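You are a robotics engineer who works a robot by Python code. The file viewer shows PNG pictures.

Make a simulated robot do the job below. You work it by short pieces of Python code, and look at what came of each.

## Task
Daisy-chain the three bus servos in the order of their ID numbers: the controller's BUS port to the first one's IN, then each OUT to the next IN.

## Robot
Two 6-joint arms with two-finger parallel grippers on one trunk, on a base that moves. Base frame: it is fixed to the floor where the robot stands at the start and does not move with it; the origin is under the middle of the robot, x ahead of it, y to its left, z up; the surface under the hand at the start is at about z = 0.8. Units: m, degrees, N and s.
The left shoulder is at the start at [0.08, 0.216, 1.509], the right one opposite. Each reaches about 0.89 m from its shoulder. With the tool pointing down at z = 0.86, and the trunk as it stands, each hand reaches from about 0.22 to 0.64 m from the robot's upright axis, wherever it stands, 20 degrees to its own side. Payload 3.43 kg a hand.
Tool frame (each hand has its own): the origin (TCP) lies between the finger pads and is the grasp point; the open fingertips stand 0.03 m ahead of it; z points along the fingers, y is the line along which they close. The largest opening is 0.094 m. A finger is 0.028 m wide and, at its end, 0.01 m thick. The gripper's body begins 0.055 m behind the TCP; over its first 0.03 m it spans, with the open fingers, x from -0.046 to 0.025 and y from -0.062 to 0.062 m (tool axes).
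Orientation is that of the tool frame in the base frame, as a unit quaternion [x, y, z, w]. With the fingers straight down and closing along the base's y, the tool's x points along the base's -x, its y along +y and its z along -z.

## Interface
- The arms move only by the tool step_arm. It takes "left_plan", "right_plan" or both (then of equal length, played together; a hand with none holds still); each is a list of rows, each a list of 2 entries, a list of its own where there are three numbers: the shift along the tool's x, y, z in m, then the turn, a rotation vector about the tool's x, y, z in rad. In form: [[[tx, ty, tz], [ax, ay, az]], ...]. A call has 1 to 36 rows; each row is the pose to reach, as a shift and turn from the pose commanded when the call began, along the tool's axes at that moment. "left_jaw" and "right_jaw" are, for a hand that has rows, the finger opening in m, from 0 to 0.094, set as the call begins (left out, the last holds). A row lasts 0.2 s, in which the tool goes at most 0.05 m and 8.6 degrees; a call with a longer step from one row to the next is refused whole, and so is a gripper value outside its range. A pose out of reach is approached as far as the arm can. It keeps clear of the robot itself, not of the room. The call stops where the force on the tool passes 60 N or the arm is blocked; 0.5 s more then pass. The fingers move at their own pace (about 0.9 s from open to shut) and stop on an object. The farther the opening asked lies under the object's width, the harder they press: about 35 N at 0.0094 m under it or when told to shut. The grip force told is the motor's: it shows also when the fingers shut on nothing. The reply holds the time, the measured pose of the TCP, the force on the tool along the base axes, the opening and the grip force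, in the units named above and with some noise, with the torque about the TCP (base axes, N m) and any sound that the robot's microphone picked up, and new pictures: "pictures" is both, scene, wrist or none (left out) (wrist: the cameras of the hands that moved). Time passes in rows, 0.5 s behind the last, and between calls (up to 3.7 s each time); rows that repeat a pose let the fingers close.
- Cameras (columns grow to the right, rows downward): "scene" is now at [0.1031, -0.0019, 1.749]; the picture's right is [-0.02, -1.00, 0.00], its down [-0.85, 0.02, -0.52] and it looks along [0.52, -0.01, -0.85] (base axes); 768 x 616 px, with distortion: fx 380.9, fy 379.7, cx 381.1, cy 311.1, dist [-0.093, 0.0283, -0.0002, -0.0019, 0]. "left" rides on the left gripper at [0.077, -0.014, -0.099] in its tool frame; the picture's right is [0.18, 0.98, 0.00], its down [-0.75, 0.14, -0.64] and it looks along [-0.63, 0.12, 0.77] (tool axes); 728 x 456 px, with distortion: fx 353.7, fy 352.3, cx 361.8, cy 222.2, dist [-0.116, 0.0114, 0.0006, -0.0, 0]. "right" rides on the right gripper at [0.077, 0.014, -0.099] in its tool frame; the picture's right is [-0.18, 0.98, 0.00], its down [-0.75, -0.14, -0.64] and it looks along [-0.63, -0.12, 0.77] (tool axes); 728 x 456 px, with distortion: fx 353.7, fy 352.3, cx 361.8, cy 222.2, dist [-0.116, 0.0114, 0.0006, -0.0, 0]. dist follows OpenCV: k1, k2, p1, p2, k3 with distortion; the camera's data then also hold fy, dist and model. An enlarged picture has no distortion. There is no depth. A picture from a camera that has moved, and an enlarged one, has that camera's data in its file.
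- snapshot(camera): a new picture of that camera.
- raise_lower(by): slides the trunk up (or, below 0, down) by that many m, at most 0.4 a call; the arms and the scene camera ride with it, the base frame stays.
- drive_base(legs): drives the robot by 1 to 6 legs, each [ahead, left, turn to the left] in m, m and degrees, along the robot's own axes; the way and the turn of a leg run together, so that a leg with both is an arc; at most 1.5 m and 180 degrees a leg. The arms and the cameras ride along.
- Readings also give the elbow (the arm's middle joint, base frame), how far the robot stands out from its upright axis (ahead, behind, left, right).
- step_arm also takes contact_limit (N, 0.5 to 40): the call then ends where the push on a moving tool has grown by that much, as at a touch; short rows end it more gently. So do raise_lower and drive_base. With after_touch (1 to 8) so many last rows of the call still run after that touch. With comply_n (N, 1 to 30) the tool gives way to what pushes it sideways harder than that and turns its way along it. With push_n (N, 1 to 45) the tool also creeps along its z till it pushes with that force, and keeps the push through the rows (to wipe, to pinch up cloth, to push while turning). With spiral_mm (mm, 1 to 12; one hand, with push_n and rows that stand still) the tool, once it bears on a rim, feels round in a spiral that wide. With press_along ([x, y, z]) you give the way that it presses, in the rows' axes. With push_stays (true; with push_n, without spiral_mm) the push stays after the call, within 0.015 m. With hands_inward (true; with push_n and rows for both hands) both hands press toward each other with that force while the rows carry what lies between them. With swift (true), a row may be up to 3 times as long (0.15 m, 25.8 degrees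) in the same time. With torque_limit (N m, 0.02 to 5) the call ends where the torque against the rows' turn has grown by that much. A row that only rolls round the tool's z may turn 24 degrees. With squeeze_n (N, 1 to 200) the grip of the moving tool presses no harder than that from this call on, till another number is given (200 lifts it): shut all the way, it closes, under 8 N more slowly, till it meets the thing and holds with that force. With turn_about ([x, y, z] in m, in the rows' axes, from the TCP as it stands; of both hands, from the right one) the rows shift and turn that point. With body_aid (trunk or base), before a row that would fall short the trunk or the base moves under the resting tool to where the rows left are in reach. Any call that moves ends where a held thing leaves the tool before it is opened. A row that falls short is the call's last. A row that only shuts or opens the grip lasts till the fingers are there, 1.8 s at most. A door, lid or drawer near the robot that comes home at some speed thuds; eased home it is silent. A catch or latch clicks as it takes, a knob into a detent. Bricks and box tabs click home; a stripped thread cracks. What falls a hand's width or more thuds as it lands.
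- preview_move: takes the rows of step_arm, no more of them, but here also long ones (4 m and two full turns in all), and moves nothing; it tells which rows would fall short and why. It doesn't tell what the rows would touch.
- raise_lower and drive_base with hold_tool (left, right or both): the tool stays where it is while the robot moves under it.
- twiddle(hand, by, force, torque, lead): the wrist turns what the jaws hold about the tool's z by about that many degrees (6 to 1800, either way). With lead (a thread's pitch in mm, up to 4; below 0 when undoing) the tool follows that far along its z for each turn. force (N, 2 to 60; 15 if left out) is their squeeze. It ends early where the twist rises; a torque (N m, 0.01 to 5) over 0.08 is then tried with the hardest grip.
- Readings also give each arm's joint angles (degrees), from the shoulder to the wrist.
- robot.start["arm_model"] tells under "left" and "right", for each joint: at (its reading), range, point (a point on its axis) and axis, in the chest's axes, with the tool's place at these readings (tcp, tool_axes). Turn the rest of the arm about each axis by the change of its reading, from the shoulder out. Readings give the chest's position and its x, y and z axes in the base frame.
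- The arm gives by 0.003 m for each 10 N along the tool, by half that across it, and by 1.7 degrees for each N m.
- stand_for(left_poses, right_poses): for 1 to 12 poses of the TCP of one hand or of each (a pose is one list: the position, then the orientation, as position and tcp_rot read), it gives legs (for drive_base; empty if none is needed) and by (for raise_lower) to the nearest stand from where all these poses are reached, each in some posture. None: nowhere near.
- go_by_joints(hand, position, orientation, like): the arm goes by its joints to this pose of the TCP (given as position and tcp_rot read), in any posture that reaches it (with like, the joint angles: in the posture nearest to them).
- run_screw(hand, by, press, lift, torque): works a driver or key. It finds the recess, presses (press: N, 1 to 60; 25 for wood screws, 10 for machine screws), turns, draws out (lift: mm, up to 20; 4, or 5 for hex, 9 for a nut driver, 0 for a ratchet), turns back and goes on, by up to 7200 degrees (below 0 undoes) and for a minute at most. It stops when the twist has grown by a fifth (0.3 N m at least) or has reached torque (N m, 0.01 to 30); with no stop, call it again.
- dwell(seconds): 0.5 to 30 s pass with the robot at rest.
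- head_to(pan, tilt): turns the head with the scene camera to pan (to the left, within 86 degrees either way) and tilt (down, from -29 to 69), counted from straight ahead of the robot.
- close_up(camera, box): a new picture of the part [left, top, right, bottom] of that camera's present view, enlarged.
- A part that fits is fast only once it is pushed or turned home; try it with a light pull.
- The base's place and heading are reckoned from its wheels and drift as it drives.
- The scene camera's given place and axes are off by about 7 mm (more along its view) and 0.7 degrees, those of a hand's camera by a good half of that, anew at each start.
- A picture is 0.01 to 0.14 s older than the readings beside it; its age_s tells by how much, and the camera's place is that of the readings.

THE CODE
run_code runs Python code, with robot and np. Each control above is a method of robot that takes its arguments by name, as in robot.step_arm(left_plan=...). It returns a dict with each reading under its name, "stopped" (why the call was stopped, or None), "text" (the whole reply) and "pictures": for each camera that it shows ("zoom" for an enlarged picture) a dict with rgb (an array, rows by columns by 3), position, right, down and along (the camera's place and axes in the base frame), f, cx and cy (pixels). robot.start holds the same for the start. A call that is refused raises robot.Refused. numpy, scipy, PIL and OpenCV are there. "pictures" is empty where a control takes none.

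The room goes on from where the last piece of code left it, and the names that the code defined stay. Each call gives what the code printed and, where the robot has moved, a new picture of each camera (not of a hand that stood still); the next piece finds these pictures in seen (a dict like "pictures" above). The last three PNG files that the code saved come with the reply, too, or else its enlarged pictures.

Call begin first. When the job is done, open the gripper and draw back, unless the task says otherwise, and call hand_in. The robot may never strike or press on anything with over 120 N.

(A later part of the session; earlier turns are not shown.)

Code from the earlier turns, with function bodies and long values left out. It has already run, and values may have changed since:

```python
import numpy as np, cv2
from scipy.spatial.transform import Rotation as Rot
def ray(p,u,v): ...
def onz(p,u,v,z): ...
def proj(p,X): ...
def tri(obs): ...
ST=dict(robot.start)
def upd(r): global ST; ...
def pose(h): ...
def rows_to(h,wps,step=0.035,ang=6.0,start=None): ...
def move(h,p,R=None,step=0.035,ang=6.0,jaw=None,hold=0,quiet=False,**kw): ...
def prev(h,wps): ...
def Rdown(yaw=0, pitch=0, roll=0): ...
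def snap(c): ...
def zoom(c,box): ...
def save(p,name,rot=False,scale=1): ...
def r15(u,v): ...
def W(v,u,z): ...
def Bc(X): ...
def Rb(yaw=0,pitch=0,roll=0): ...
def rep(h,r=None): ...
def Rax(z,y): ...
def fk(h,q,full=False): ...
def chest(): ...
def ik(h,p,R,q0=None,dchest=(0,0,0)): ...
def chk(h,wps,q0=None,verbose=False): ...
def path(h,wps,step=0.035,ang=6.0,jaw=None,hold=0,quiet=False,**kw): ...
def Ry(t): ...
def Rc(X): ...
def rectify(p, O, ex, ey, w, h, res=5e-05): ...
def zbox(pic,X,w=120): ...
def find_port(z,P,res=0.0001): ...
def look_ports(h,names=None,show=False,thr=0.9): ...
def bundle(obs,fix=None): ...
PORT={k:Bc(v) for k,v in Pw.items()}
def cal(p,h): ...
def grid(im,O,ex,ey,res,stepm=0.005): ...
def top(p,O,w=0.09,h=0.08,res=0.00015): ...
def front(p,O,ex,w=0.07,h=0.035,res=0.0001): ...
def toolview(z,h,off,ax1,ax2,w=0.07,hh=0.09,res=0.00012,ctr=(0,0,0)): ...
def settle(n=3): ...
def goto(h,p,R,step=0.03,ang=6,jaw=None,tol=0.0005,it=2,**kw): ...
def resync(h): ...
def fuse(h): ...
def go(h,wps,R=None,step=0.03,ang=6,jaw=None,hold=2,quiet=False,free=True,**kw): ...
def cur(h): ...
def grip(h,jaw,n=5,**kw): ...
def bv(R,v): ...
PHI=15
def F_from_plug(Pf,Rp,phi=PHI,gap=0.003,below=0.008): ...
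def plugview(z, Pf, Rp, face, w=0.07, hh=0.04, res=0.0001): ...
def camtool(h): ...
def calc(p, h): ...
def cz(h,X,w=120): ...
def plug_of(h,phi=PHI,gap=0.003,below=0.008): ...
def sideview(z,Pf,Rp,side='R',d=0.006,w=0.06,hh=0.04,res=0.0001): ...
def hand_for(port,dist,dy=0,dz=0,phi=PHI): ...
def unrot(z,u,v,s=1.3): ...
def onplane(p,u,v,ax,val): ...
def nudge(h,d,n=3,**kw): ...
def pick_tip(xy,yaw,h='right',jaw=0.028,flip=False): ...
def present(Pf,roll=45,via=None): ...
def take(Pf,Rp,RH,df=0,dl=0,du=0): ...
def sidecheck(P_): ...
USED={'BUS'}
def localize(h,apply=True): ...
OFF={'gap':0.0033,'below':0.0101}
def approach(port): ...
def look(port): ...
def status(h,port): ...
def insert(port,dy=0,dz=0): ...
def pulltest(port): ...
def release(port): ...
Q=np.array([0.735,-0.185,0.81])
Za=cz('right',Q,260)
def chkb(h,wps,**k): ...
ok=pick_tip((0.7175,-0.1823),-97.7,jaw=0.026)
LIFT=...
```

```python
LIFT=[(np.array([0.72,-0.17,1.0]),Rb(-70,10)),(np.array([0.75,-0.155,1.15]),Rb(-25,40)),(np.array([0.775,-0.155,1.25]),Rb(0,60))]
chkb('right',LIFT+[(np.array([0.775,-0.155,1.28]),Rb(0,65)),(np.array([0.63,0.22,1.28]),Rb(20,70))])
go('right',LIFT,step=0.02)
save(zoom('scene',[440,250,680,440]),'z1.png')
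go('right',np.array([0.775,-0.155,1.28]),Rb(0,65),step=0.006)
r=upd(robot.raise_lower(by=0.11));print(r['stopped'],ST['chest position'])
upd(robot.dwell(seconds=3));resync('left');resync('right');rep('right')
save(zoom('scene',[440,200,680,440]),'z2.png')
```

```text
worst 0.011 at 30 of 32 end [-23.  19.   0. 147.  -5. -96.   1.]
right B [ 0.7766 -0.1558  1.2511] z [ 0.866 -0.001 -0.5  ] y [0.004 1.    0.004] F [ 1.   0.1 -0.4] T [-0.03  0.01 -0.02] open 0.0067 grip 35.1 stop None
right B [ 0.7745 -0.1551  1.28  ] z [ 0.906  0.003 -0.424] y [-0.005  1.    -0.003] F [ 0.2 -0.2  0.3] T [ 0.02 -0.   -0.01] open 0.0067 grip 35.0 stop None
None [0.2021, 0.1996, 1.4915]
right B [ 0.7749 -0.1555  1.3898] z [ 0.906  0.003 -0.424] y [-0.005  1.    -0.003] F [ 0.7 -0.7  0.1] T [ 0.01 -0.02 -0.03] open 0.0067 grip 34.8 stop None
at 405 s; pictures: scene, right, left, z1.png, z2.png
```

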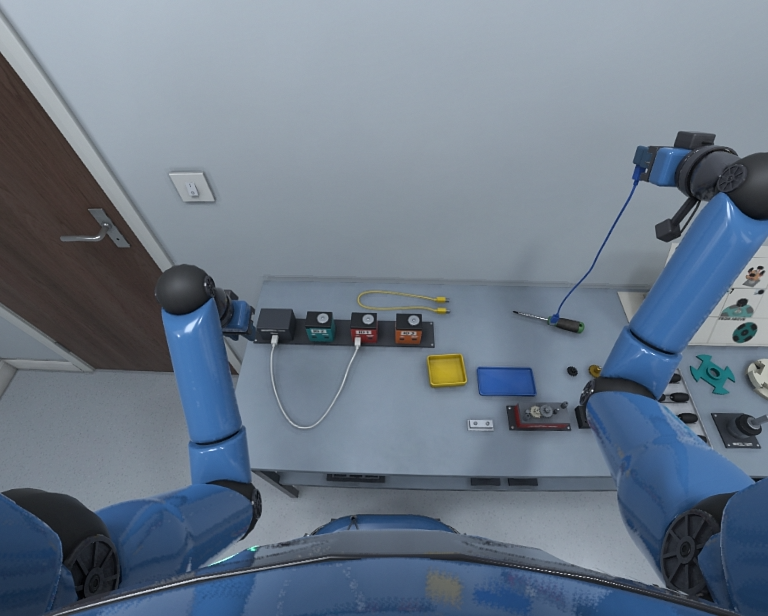

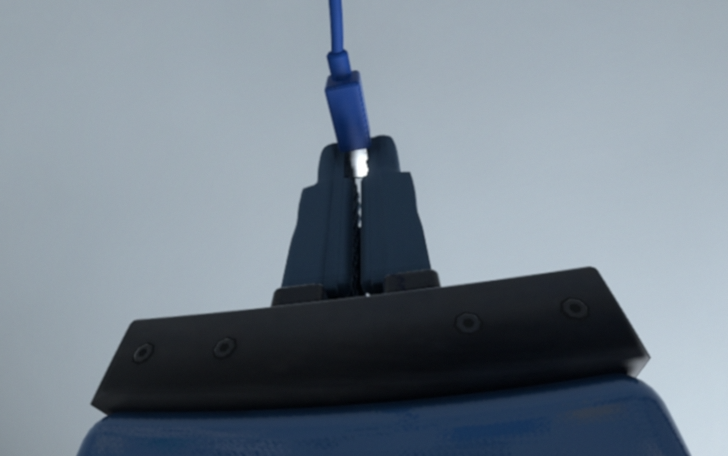

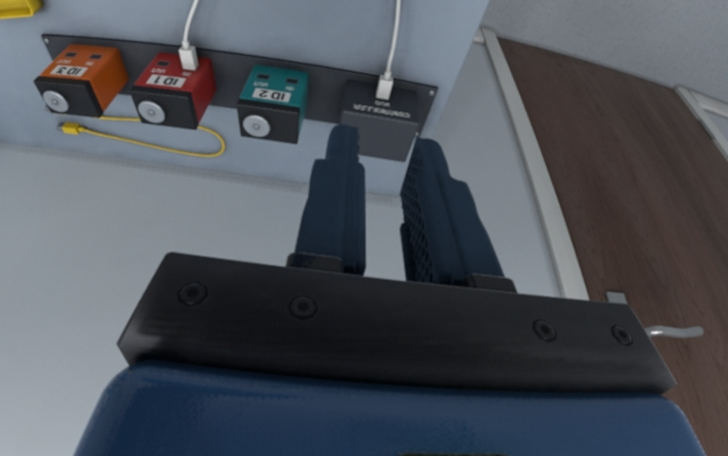

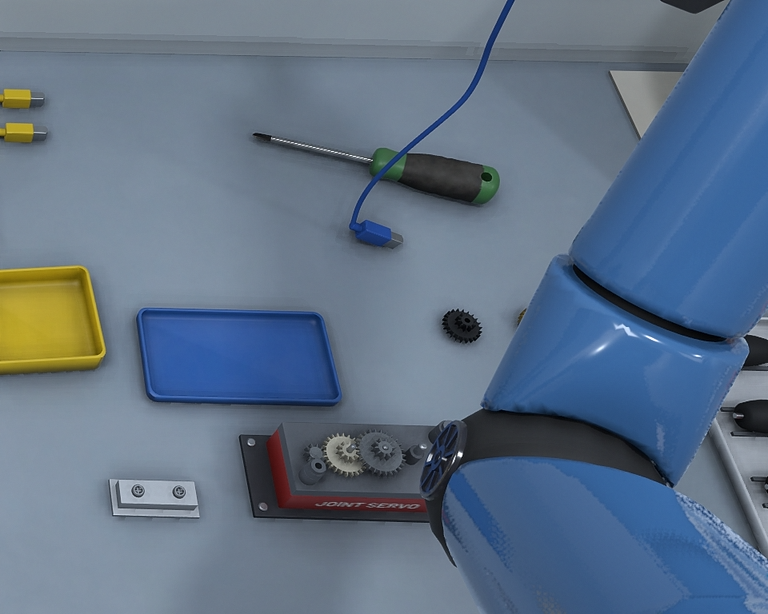

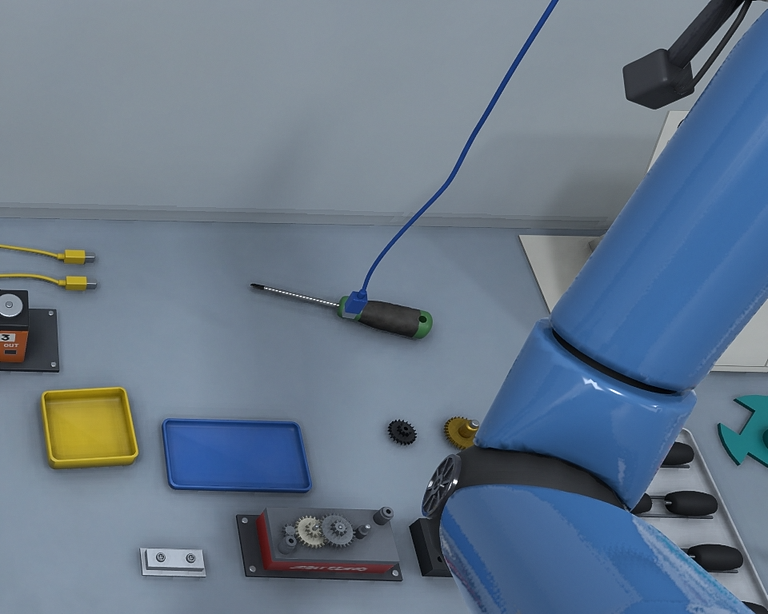

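```python
go('right',[(np.array([0.70,0.05,1.39]),Rb(10,68)),(np.array([0.645,0.235,1.38]),Rb(20,70))],step=0.015)
upd(robot.dwell(seconds=3))
r=upd(robot.raise_lower(by=-0.07));upd(robot.dwell(seconds=1));resync('right');rep('right')
save(zoom('scene',[260,220,560,460]),'z1.png')
```

```text
right B [0.6462 0.2353 1.3806] z [ 0.882  0.322 -0.343] y [-0.341  0.94   0.007] F [ 0.1  0.5 -0.7] T [ 0.   -0.03 -0.01] open 0.0067 grip 35.3 stop None
right B [0.6458 0.2349 1.31  ] z [ 0.884  0.318 -0.341] y [-0.337  0.942  0.005] F [-0.3 -1.5 -0.3] T [ 0.02  0.02 -0.01] open 0.0067 grip 34.7 stop None
at 418 s; pictures: scene, right, left, z1.png
```

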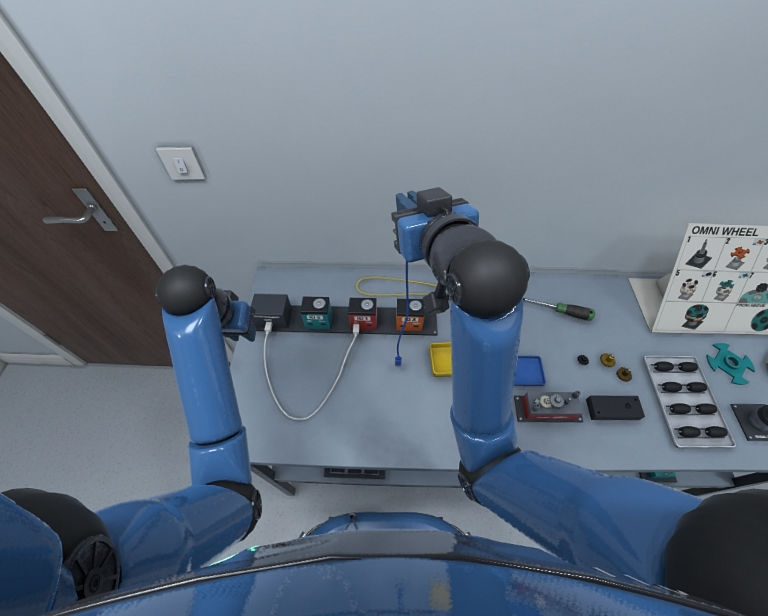

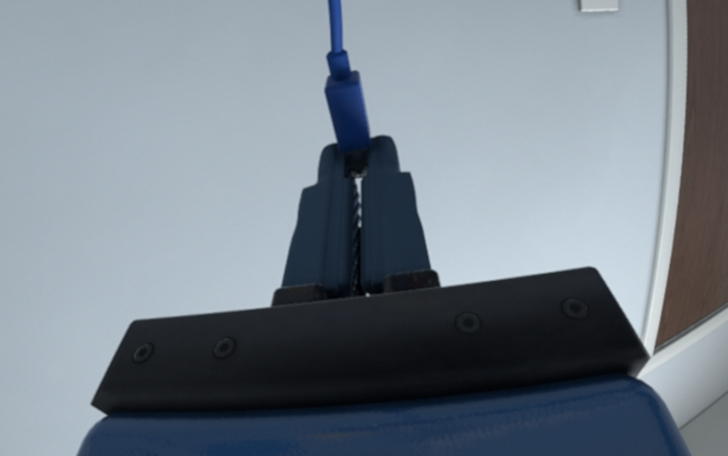

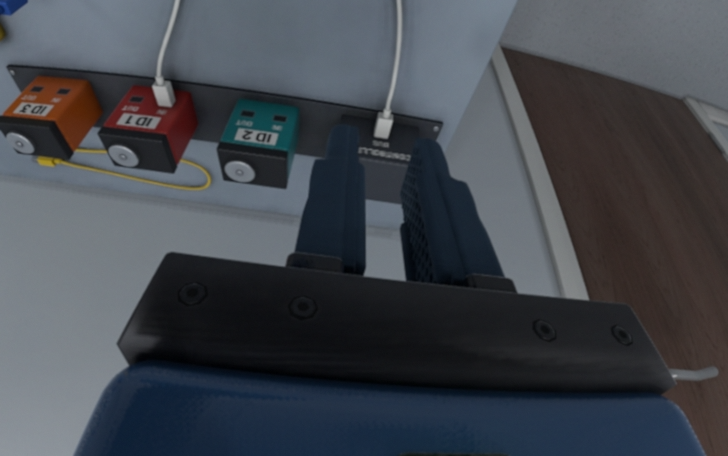

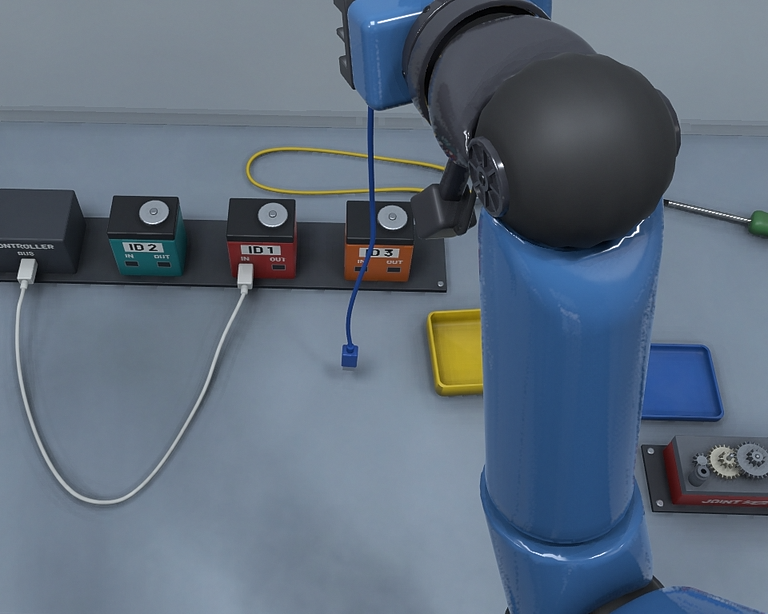

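```python
r=upd(robot.raise_lower(by=-0.02));upd(robot.dwell(seconds=0.5));resync('right');resync('left')
LAY=[(np.array([0.625,0.235,1.27]),Rb(20,66)),(np.array([0.585,0.24,1.21]),Rb(20,58)),(np.array([0.52,0.25,1.08]),Rb(15,35)),(np.array([0.48,0.27,0.95]),Rb(5,10))]
chkb('right',LAY)
go('right',LAY[:2],step=0.008)
save(zoom('scene',[260,220,560,460]),'z1.png')
go('right',LAY[2:],step=0.015)
r=upd(robot.raise_lower(by=-0.02));upd(robot.dwell(seconds=0.5));resync('right');resync('left');print(ST['chest position'])
```

```text
worst 0.003 at 3 of 14 end [ -42.   -2.    0.  119.   -7. -109.   36.]
  !! off track right [ 0.0069 -0.0009  0.0058] 0.9751027497165126
t: 422.8
left_position: [0.7446, 0.3222, 1.0285]
left_tcp_rot: [0.167, 0.977, -0.025, 0.133]
left_ft_force: [0.2, 0.2, -0.3]
left_ft_torque: [0.03, -0.04, 0.01]
left_opening: 0.0218
left_gripper_force
right B [0.5919 0.2391 1.2158] z [ 0.803  0.298 -0.516] y [-0.347  0.938  0.001] F [ 0.5 -0.5 -0.3] T [0.02 0.02 0.02] open 0.0067 grip 35.5 stop None
right B [0.4782 0.2695 0.9499] z [ 0.169  0.012 -0.986] y [-0.084  0.996 -0.002] F [ 0.   0.  -0.2] T [ 0.01 -0.01  0.01] open 0.0067 grip 35.3 stop None
[0.2021, 0.1988, 1.3854]
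at 429 s; pictures: scene, right, left, z1.png
```

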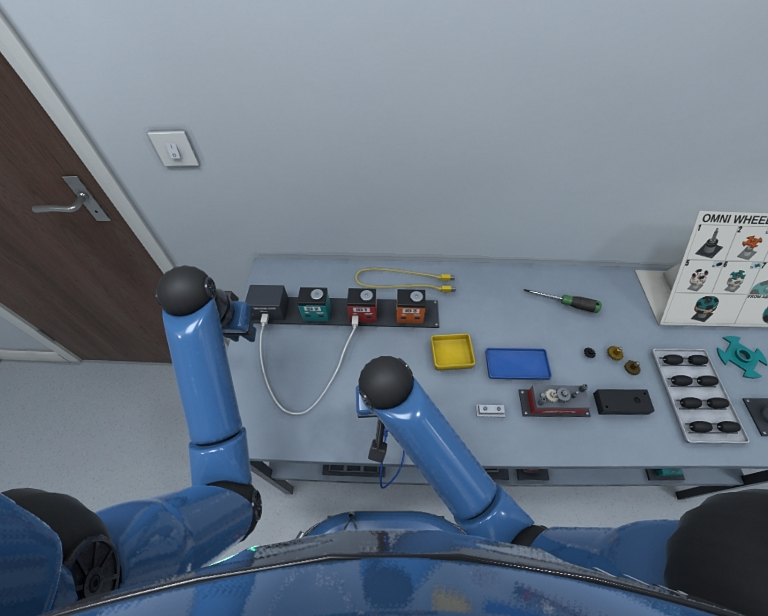

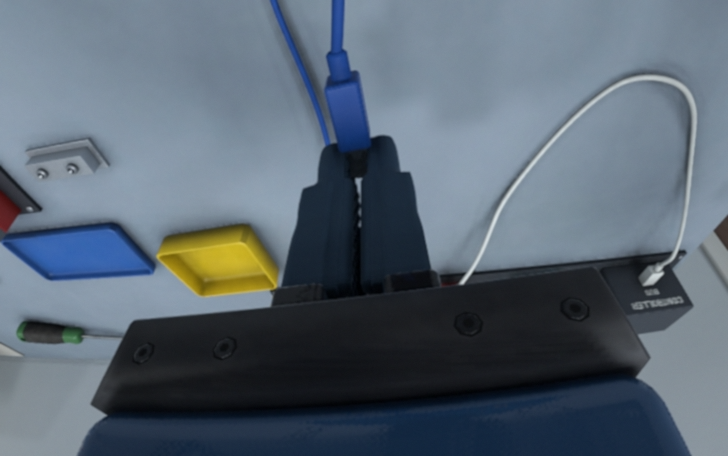

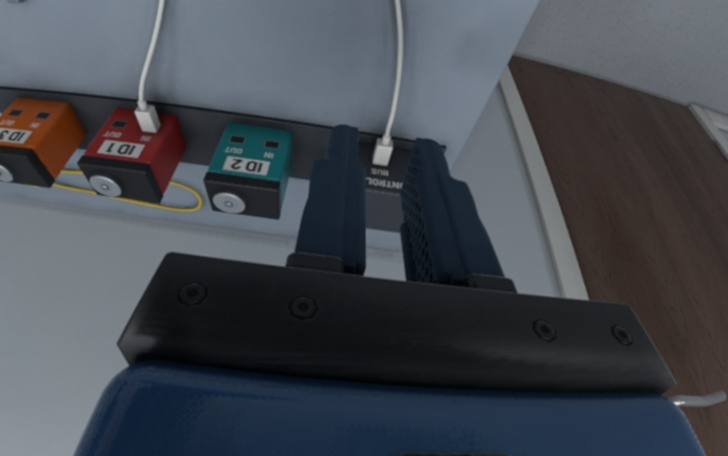

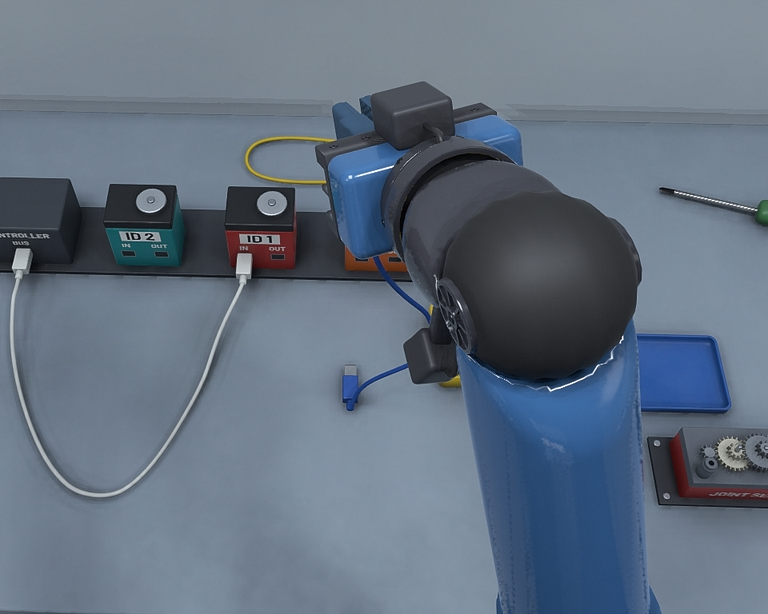

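```python
Pf=np.array([0.63,0.34,0.92])
RH,Rp=present(Pf,via=[(np.array([0.58,0.30,0.93]),Rb(0,0,15))])
```

```text
right B [0.6464 0.3219 0.9371] z [ 0.004  0.705 -0.71 ] y [-0.003  0.71   0.705] F [ 0.5  0.2 -0.1] T [-0.   -0.02  0.02] open 0.0067 grip 35.2 stop None
left B [0.5946 0.3808 0.9571] z [ 0.257 -0.681 -0.685] y [-0.001  0.709 -0.705] F [0.3 0.  0.4] T [-0.01 -0.   -0.02] open 0.0399 grip 0.1 stop None
at 434 s; pictures: scene, right, left, a.png
```

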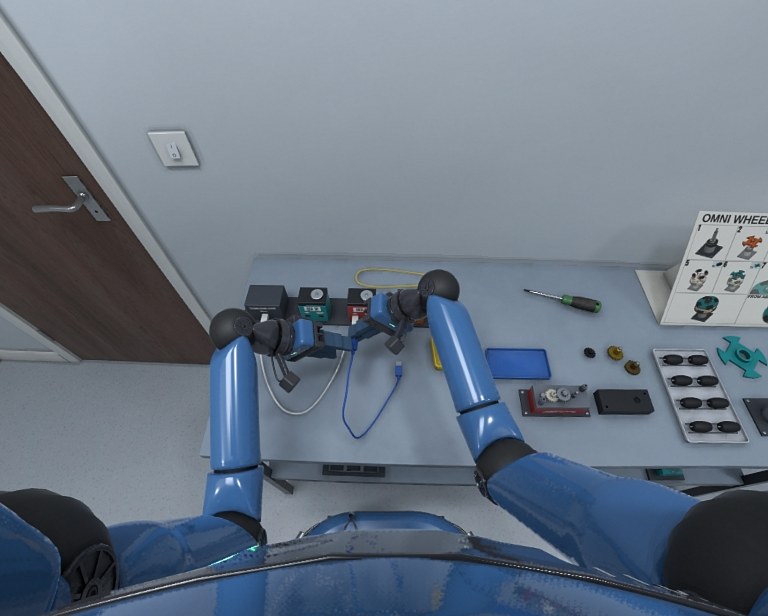

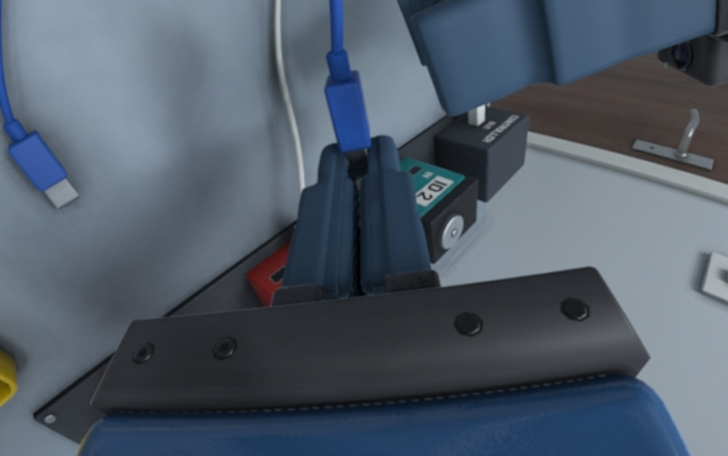

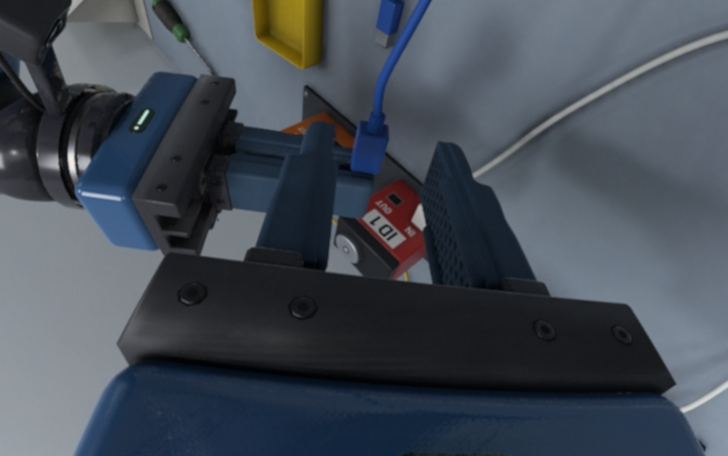

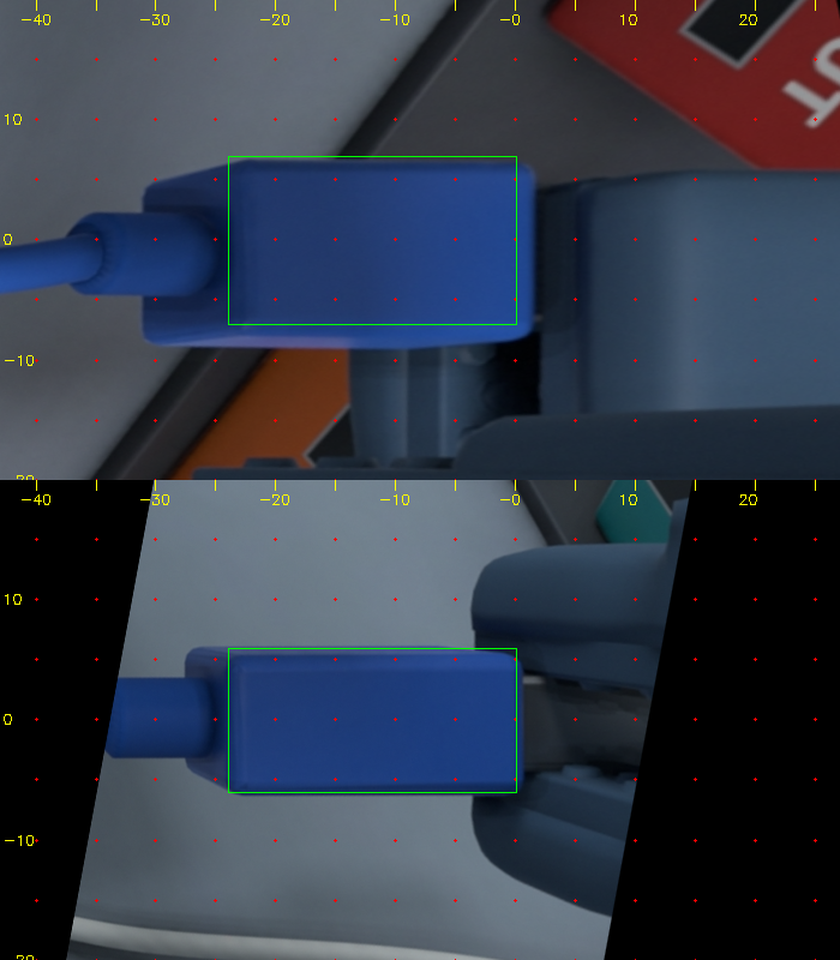

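```python
if take(Pf,Rp,RH,0.001,-0.0005,0): sidecheck(np.array([0.63,0.36,0.92]))
```

```text
left B [0.6067 0.3495 0.934 ] z [ 0.257 -0.681 -0.685] y [-0.001  0.709 -0.705] F [ 1.   0.5 -0.1] T [-0.    0.01  0.  ] open 0.0399 grip 0.1 stop None
left B [0.607  0.3498 0.9341] z [ 0.257 -0.681 -0.685] y [-0.001  0.709 -0.705] F [ 0.6  0.5 -0.8] T [0.02 0.03 0.02] open 0.0189 grip 0.1 stop None
left B [0.6061 0.3504 0.9322] z [ 0.255 -0.68  -0.687] y [-0.002  0.71  -0.704] F [0.3 2.7 0.2] T [ 0.02  0.04 -0.02] open 0.0137 grip 35.0 stop None
right B [0.648  0.3237 0.9374] z [ 0.004  0.705 -0.71 ] y [-0.003  0.71   0.705] F [ 0.4 -1.9  2.2] T [0.02 0.06 0.03] open 0.0067 grip 35.1 stop None
right B [0.6463 0.3232 0.9365] z [ 0.004  0.705 -0.71 ] y [-0.003  0.71   0.705] F [ 0.1 -1.1  0.1] T [ 0.02 -0.    0.03] open 0.0299 grip 0.1 stop None
at 448 s; pictures: scene, right, left, a.png
```

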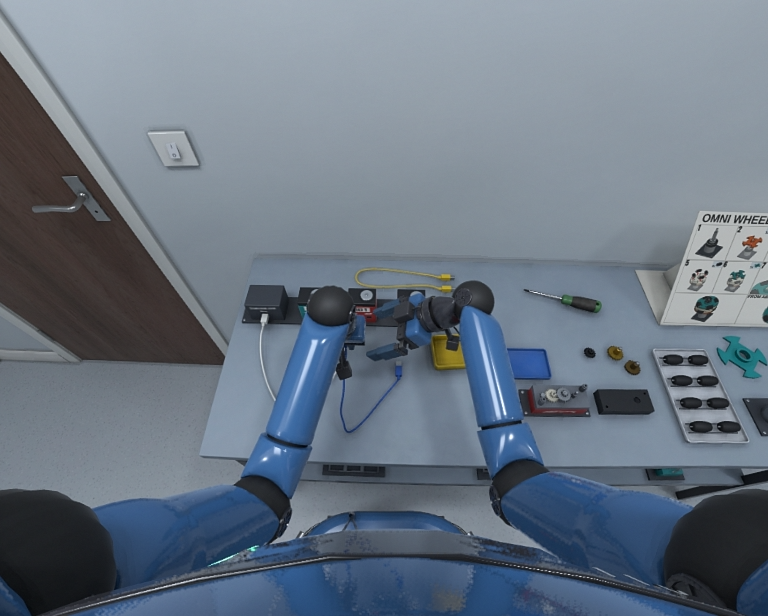

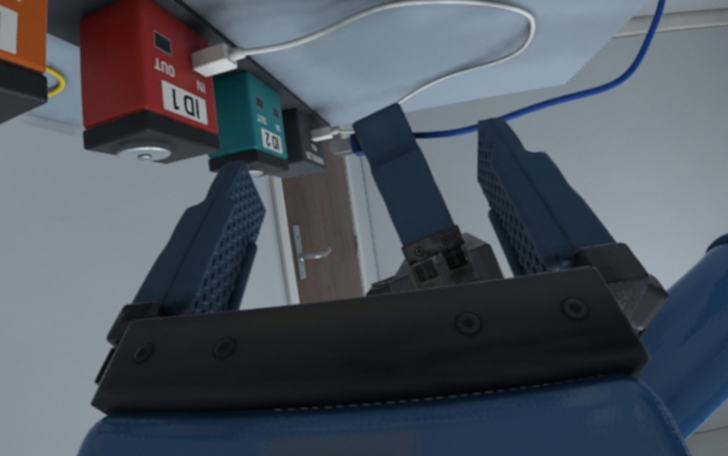

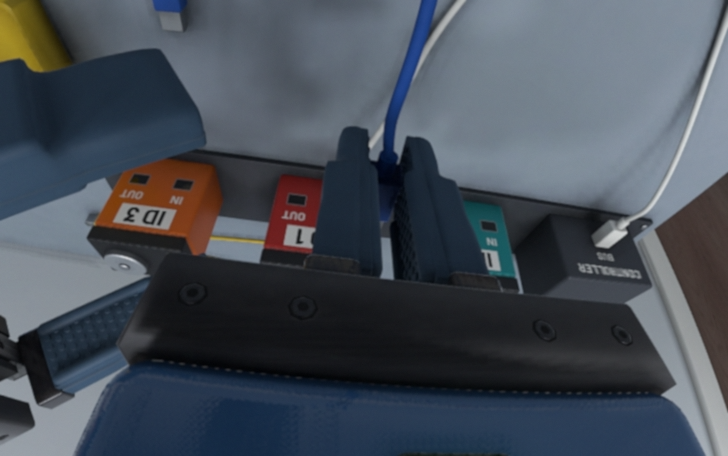

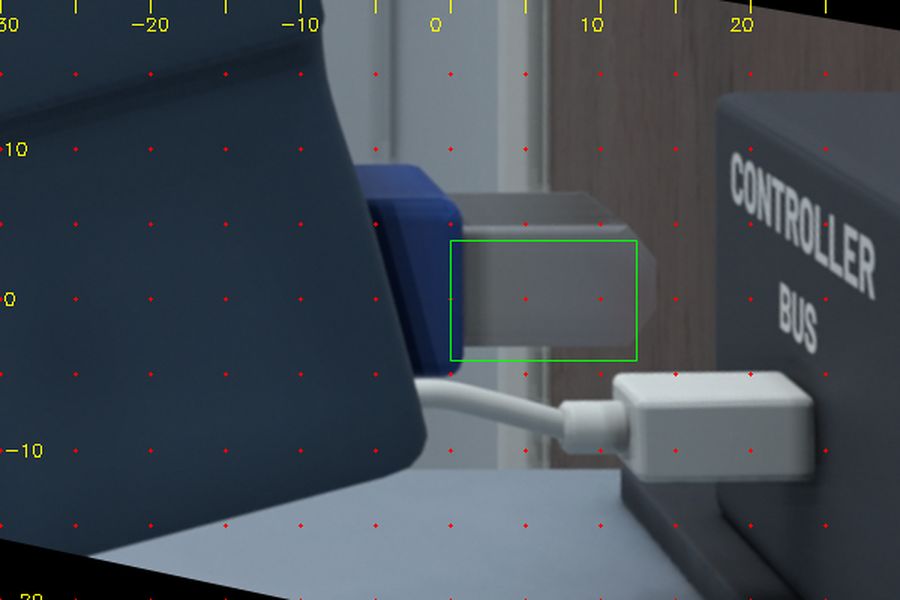

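```python
OFF={'gap':0.0035,'below':0.0095}
Z2=approach('1OUT')
```

```text
left B [0.7001 0.3157 0.8482] z [ 0.259 -0.    -0.966] y [0.004 1.    0.001] F [-0.8  0.   1. ] T [-0.03  0.01 -0.01] open 0.0137 grip 35.2 stop None
right B [0.6845 0.1923 0.9003] z [ 0.195  0.537 -0.821] y [-0.94   0.341 -0.   ] F [ 0.7 -0.5 -0.1] T [ 0.   -0.03 -0.03] open 0.0936 grip 0.1 stop None
left  2IN:0.98[ 0.  -1.6  1.3] 2OUT:0.98[ 0.  -1.2  1.3] 1OUT:0.38[  0.  -10.    6.5] 3IN:0.94[0.  0.5 0.7] 3OUT:0.95[0.  0.5 0.5] -> true minus cmd [-1.1   0.04 -0.23] 4
right  1OUT:0.97[ 0.   1.5 -0.2] 3IN:0.97[ 0.   0.8 -0.4] 3OUT:0.97[ 0.   0.7 -0.5] -> true minus cmd [ 0.85  0.2  -0.4 ] 3
left B [0.7045 0.316  0.8478] z [ 0.258 -0.001 -0.966] y [0.004 1.    0.001] F [-0.2 -0.6 -0.4] T [-0.03 -0.01 -0.03] open 0.0137 grip 34.7 stop None
port seen at [0.  0.4 0.3] 0.9601919054985046
at 453 s; pictures: scene, right, left, z2.png, a.png
```

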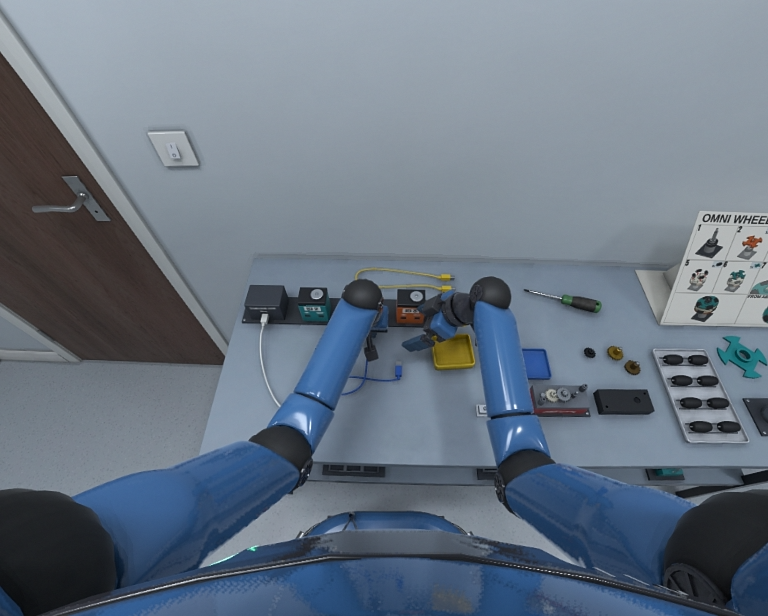

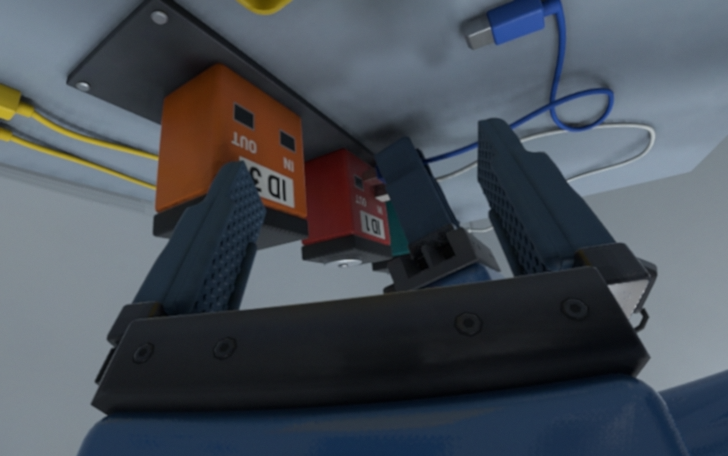

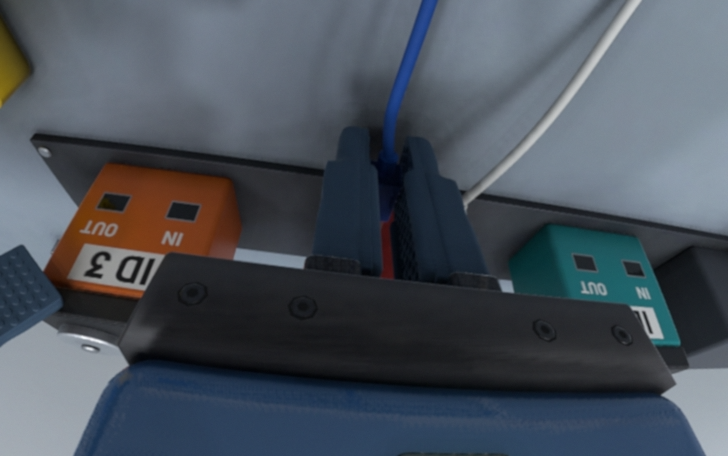

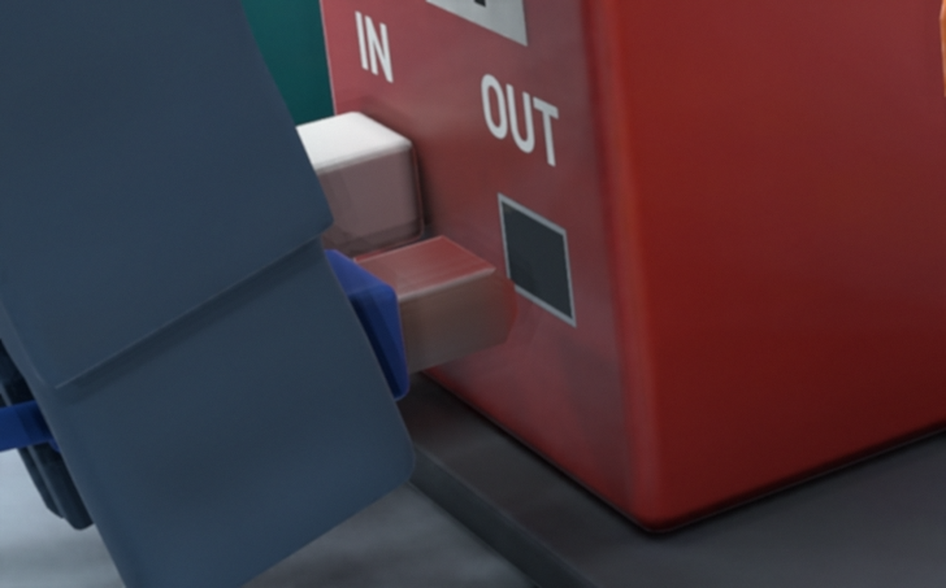

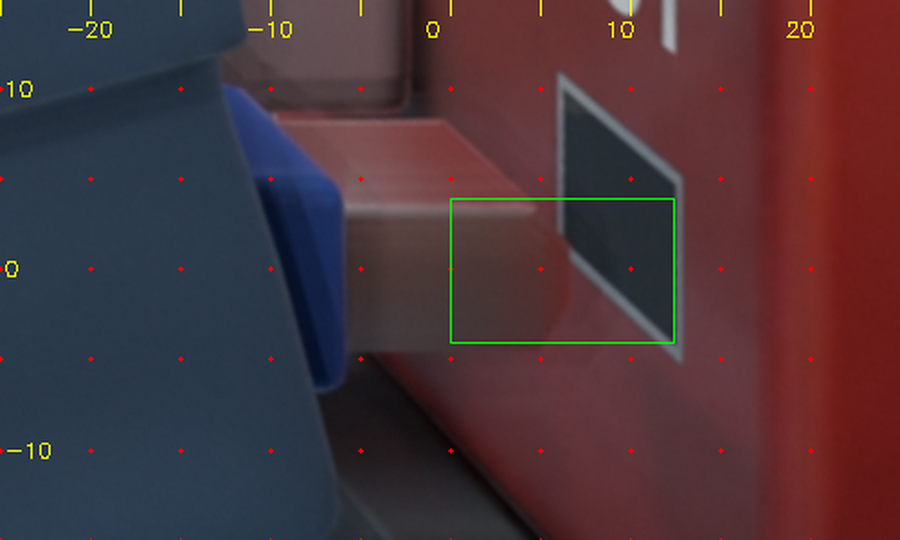

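```python
ok=insert('1OUT',0.0003,0.0008)
if ok: pulltest('1OUT');release('1OUT')
else: look('1OUT')
```

```text
cmd [-13.    0.3   0.8] meas [-12.1   0.7   1.3] F [-1.8  0.5  0.2] T [ 0.03 -0.04  0.01] []
cmd [-11.5   0.3   0.8] meas [-9.3 -0.1  0.1] F [-2.8  0.4  0.3] T [ 0.01 -0.04 -0.01] []
cmd [-10.    0.3   0.8] meas [-9.8 -0.   0.7] F [-2.5  1.3 -0.5] T [0.04 0.06 0.02] []
cmd [-8.5  0.3  0.8] meas [-9.3 -0.1  0.7] F [-3.5  0.3  0.3] T [-0.02  0.1   0.02] []
cmd [-7.   0.3  0.8] meas [-6.3  0.3  1. ] F [-2.6 -0.7  1. ] T [-0.01  0.01 -0.01] []
cmd [-5.5  0.3  0.8] meas [-6.   0.4  1. ] F [-4.  -1.  -0.4] T [ 0.01  0.05 -0.03] []
cmd [-4.   0.3  0.8] meas [-4.8 -0.1  0.4] F [-4.6  0.5  1.3] T [-0.02  0.05  0.02] []
cmd [-2.5  0.3  0.8] meas [-4.8  0.5 -0.4] F [-8.5  0.5  0.9] T [-0.01  0.08  0.02] []
cmd [-1.   0.3  0.8] meas [-4.4  0.5 -0.3] F [-9.5 -0.2  2.2] T [-0.01  0.1  -0.02] []
cmd [0.5 0.3 0.8] meas [-2.   0.3  0.3] F [-8.   0.7  1.5] T [-0.01  0.06  0.01] []
cmd [2.  0.3 0.8] meas [0.1 1.8 0.7] F [-7.9  1.6  2.4] T [0.05 0.09 0.06] ['heard: snap']
cmd [3.5 0.3 0.8] meas [0.5 1.9 0.7] F [-9.6  0.6  0.9] T [-0.01  0.08  0.03] []
cmd [5.  0.3 0.8] meas [1.2 0.8 0.5] F [-10.7   0.2   2.1] T [-0.02  0.12  0.06] []
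cmd [6.5 0.3 0.8] meas [1.2 0.7 0.5] F [-13.9   0.5   2.5] T [-0.03  0.12  0.03] []
cmd [8.  0.3 0.8] meas [1.3 0.8 0.5] F [-17.5  -0.3   2.6] T [-0.03  0.16  0.05] []
snapped True
cmd [2.  0.3 0.8] meas [1.3 0.7 0.4] F [-5.7  0.3  1.8] T [-0.02  0.08  0.03] []
cmd [1.  0.3 0.8] meas [1.3 0.8 0.4] F [-4.7  0.1  1.8] T [-0.    0.06  0.01] []
cmd [0.  0.3 0.8] meas [1.2 0.7 0.4] F [-4.1 -0.1  1.2] T [-0.04  0.05  0.06] []
cmd [-1.   0.3  0.8] meas [1.3 0.8 0.4] F [ 0.5  0.4 -0.1] T [0.02 0.01 0.03] []
cmd [-2.   0.3  0.8] meas [1.2 0.7 0.4] F [4.  0.7 0.9] T [-0.02 -0.07  0.04] []
cmd [0.  0.3 0.8] meas [1.2 0.7 0.4] F [ 0.3 -0.2  0.7] T [-0.01 -0.07  0.04] []
cmd [2.  0.3 0.8] meas [1.2 0.7 0.4] F [-4.3  0.4  2.6] T [ 0.01 -0.03 -0.01] []
cmd [4.  0.3 0.8] meas [1.3 0.8 0.4] F [-7.6 -0.4  2. ] T [0.   0.   0.02] []
cmd [6.  0.3 0.8] meas [1.2 0.7 0.4] F [-11.9   0.4   3.6] T [0.02 0.09 0.02] []
cmd [3.  0.3 0.8] meas [1.2 0.8 0.4] F [-5.2 -2.4  1.3] T [-0.03  0.11 -0.02] []
left B [0.7245 0.3169 0.8479] z [ 0.253  0.001 -0.967] y [0.004 1.    0.002] F [-0.1  1.  -1. ] T [ 0.02  0.03 -0.02] open 0.0218 grip 0.1 stop None
left B [0.6975 0.3163 0.9384] z [ 0.253  0.001 -0.967] y [0.004 1.    0.002] F [ 0.6 -0.8  0.4] T [-0.02  0.02  0.  ] open 0.0218 grip 0.1 stop None
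at 483 s; pictures: scene, left, z2.png
```

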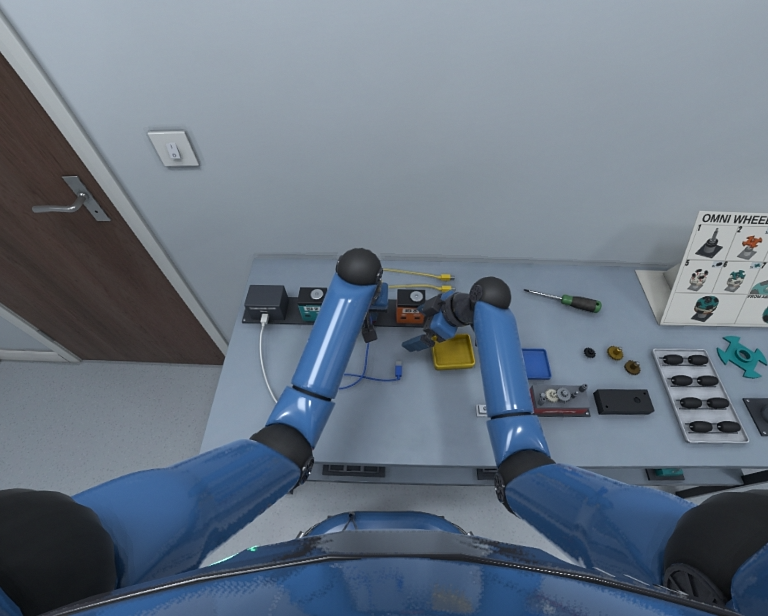

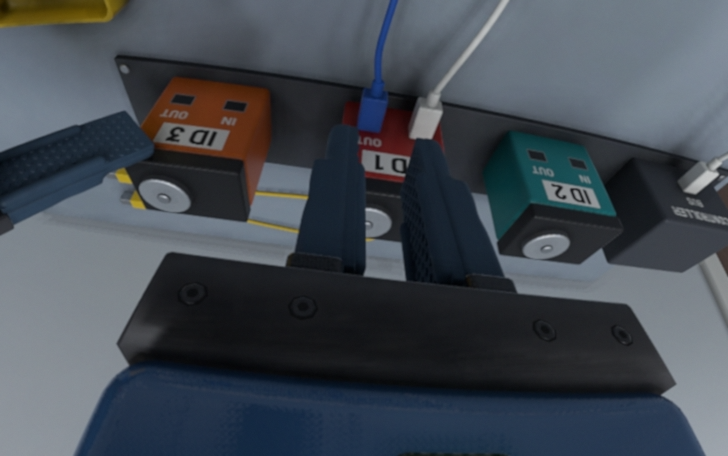

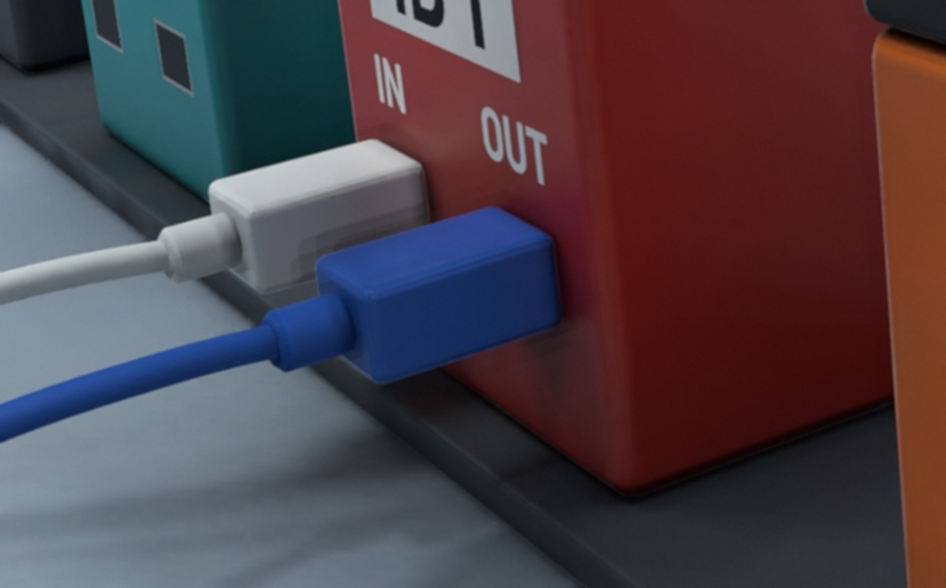

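```python
USED.add('1OUT')
go('right',[(np.array([0.66,0.14,0.96]),Rb(60,30)),(np.array([0.60,-0.02,0.98]),Rb(20,15))],quiet=True)
s=seen['scene'];Q=Bc(onz(s,398.5,369,0.81));print(Q)
go('left',Q+[0.025,0,0.085],Rb(0,0),jaw=0.05)
Za=cz('left',Q,220)
save(top(Za,[Q[0],Q[1],0.812],0.08,0.08,0.0001),'a.png')
```

```text
[0.619  0.2295 0.81  ]
left B [0.645  0.2286 0.8927] z [ 0.005  0.005 -1.   ] y [-0.001  1.     0.005] F [-0.3  0.8 -0.7] T [-0.05 -0.01 -0.02] open 0.0496 grip 0.0 stop None
at 487 s; pictures: scene, right, left, a.png
```

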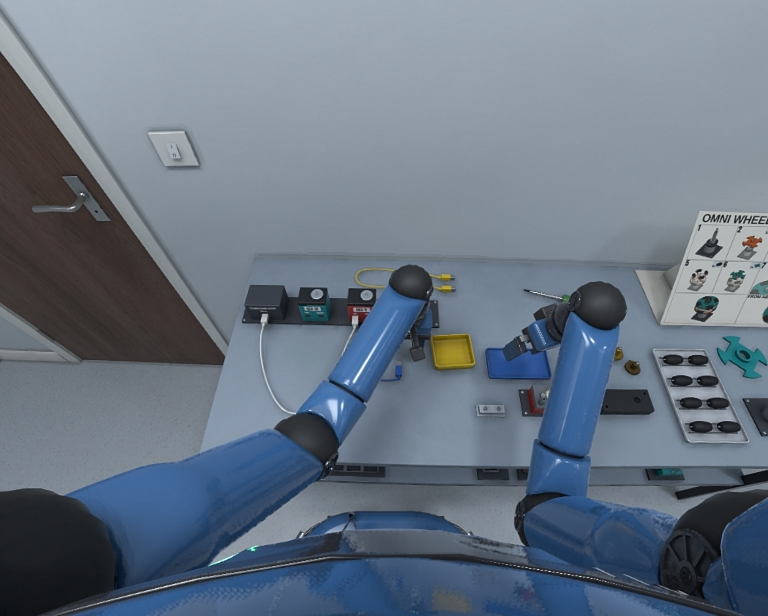

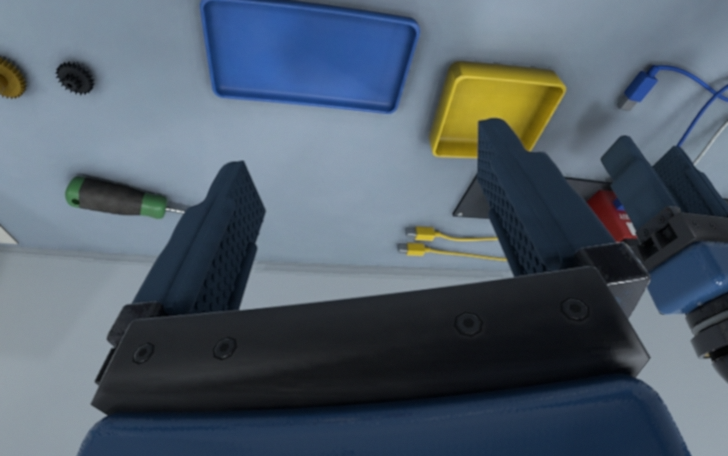

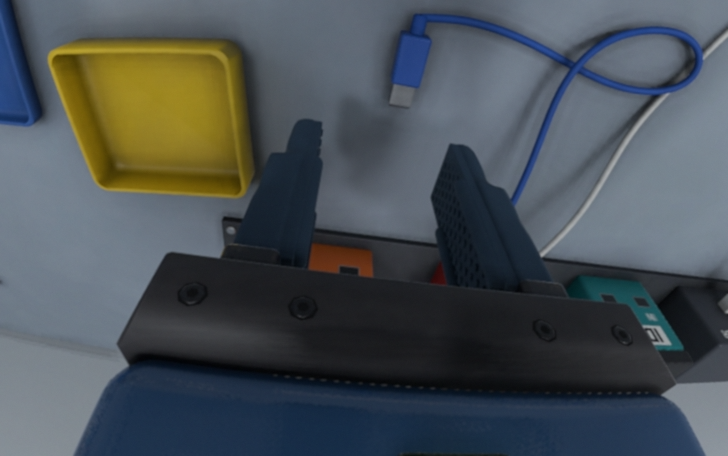

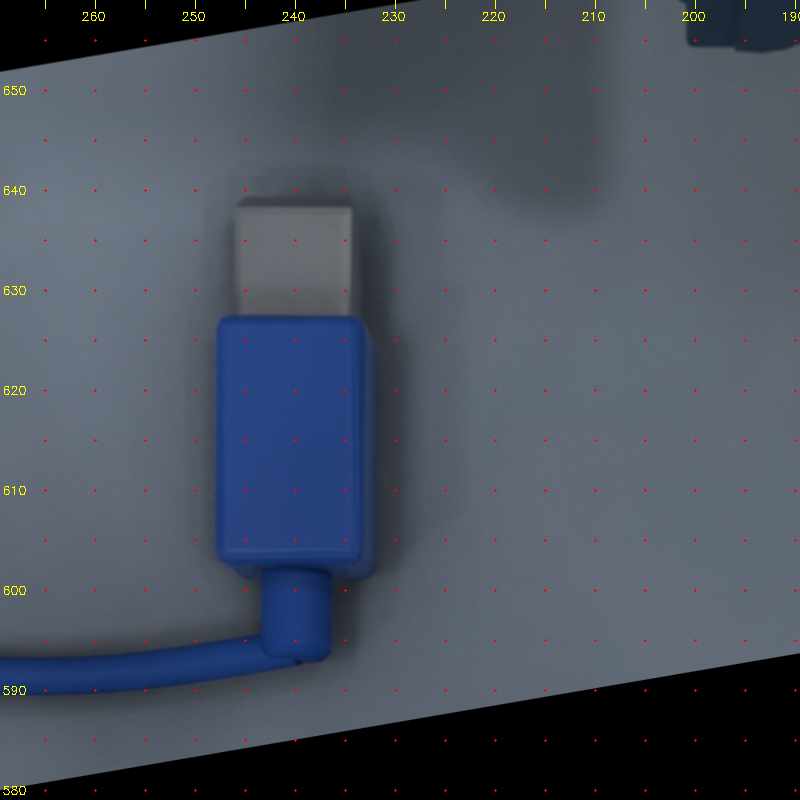

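```python
save(zoom('left',[520,10,728,140]),'z1.png',rot=True)
PHI=5
Pf=np.array([0.6273,0.2403,0.806]);Rp=Rb(-0.3,0,0)
PF,RF=F_from_plug(Pf,Rp,phi=5,gap=0.002,below=0.0025)
go('left',PF+[0,0,0.025],RF,jaw=0.03);go('left',PF+[0,0,0.015],RF)
r=go('left',PF,RF,step=0.003,contact_limit=4)
if not r['stopped']:
    grip('left',0.019,3);grip('left',0.0,5)
    go('left',PF+[0,0,0.04],RF,step=0.01)
```

```text
left B [0.6081 0.2413 0.8561] z [ 0.085  0.002 -0.996] y [-0.002  1.     0.002] F [-0.2 -0.8  0.1] T [ 0.01  0.04 -0.02] open 0.0298 grip 0.1 stop None
left B [0.6081 0.2395 0.8461] z [ 0.085  0.002 -0.996] y [0.006 1.    0.003] F [-0.1 -0.   0.1] T [ 0.02  0.01 -0.01] open 0.0298 grip 0.0 stop None
left B [0.6079 0.2395 0.8344] z [ 0.085  0.002 -0.996] y [0.006 1.    0.003] F [ 0.2 -0.2 -0.3] T [ 0.04 -0.04 -0.01] open 0.0298 grip 0.0 stop None
left B [0.6081 0.2395 0.8341] z [ 0.085  0.002 -0.996] y [0.006 1.    0.003] F [ 0.4 -0.7 -0.5] T [0.03 0.   0.02] open 0.0188 grip 0.1 stop None
left B [0.6079 0.2393 0.8348] z [ 0.085  0.    -0.996] y [0.006 1.    0.001] F [-0.2 -1.1  3.7] T [-0.03  0.01  0.  ] open 0.0138 grip 35.2 stop None
left B [0.6093 0.2416 0.8727] z [ 0.085  0.002 -0.996] y [0.006 1.    0.003] F [0.1 0.8 0. ] T [ 0.02  0.01 -0.03] open 0.0138 grip 35.4 stop None
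at 495 s; pictures: scene, left, z1.png
```

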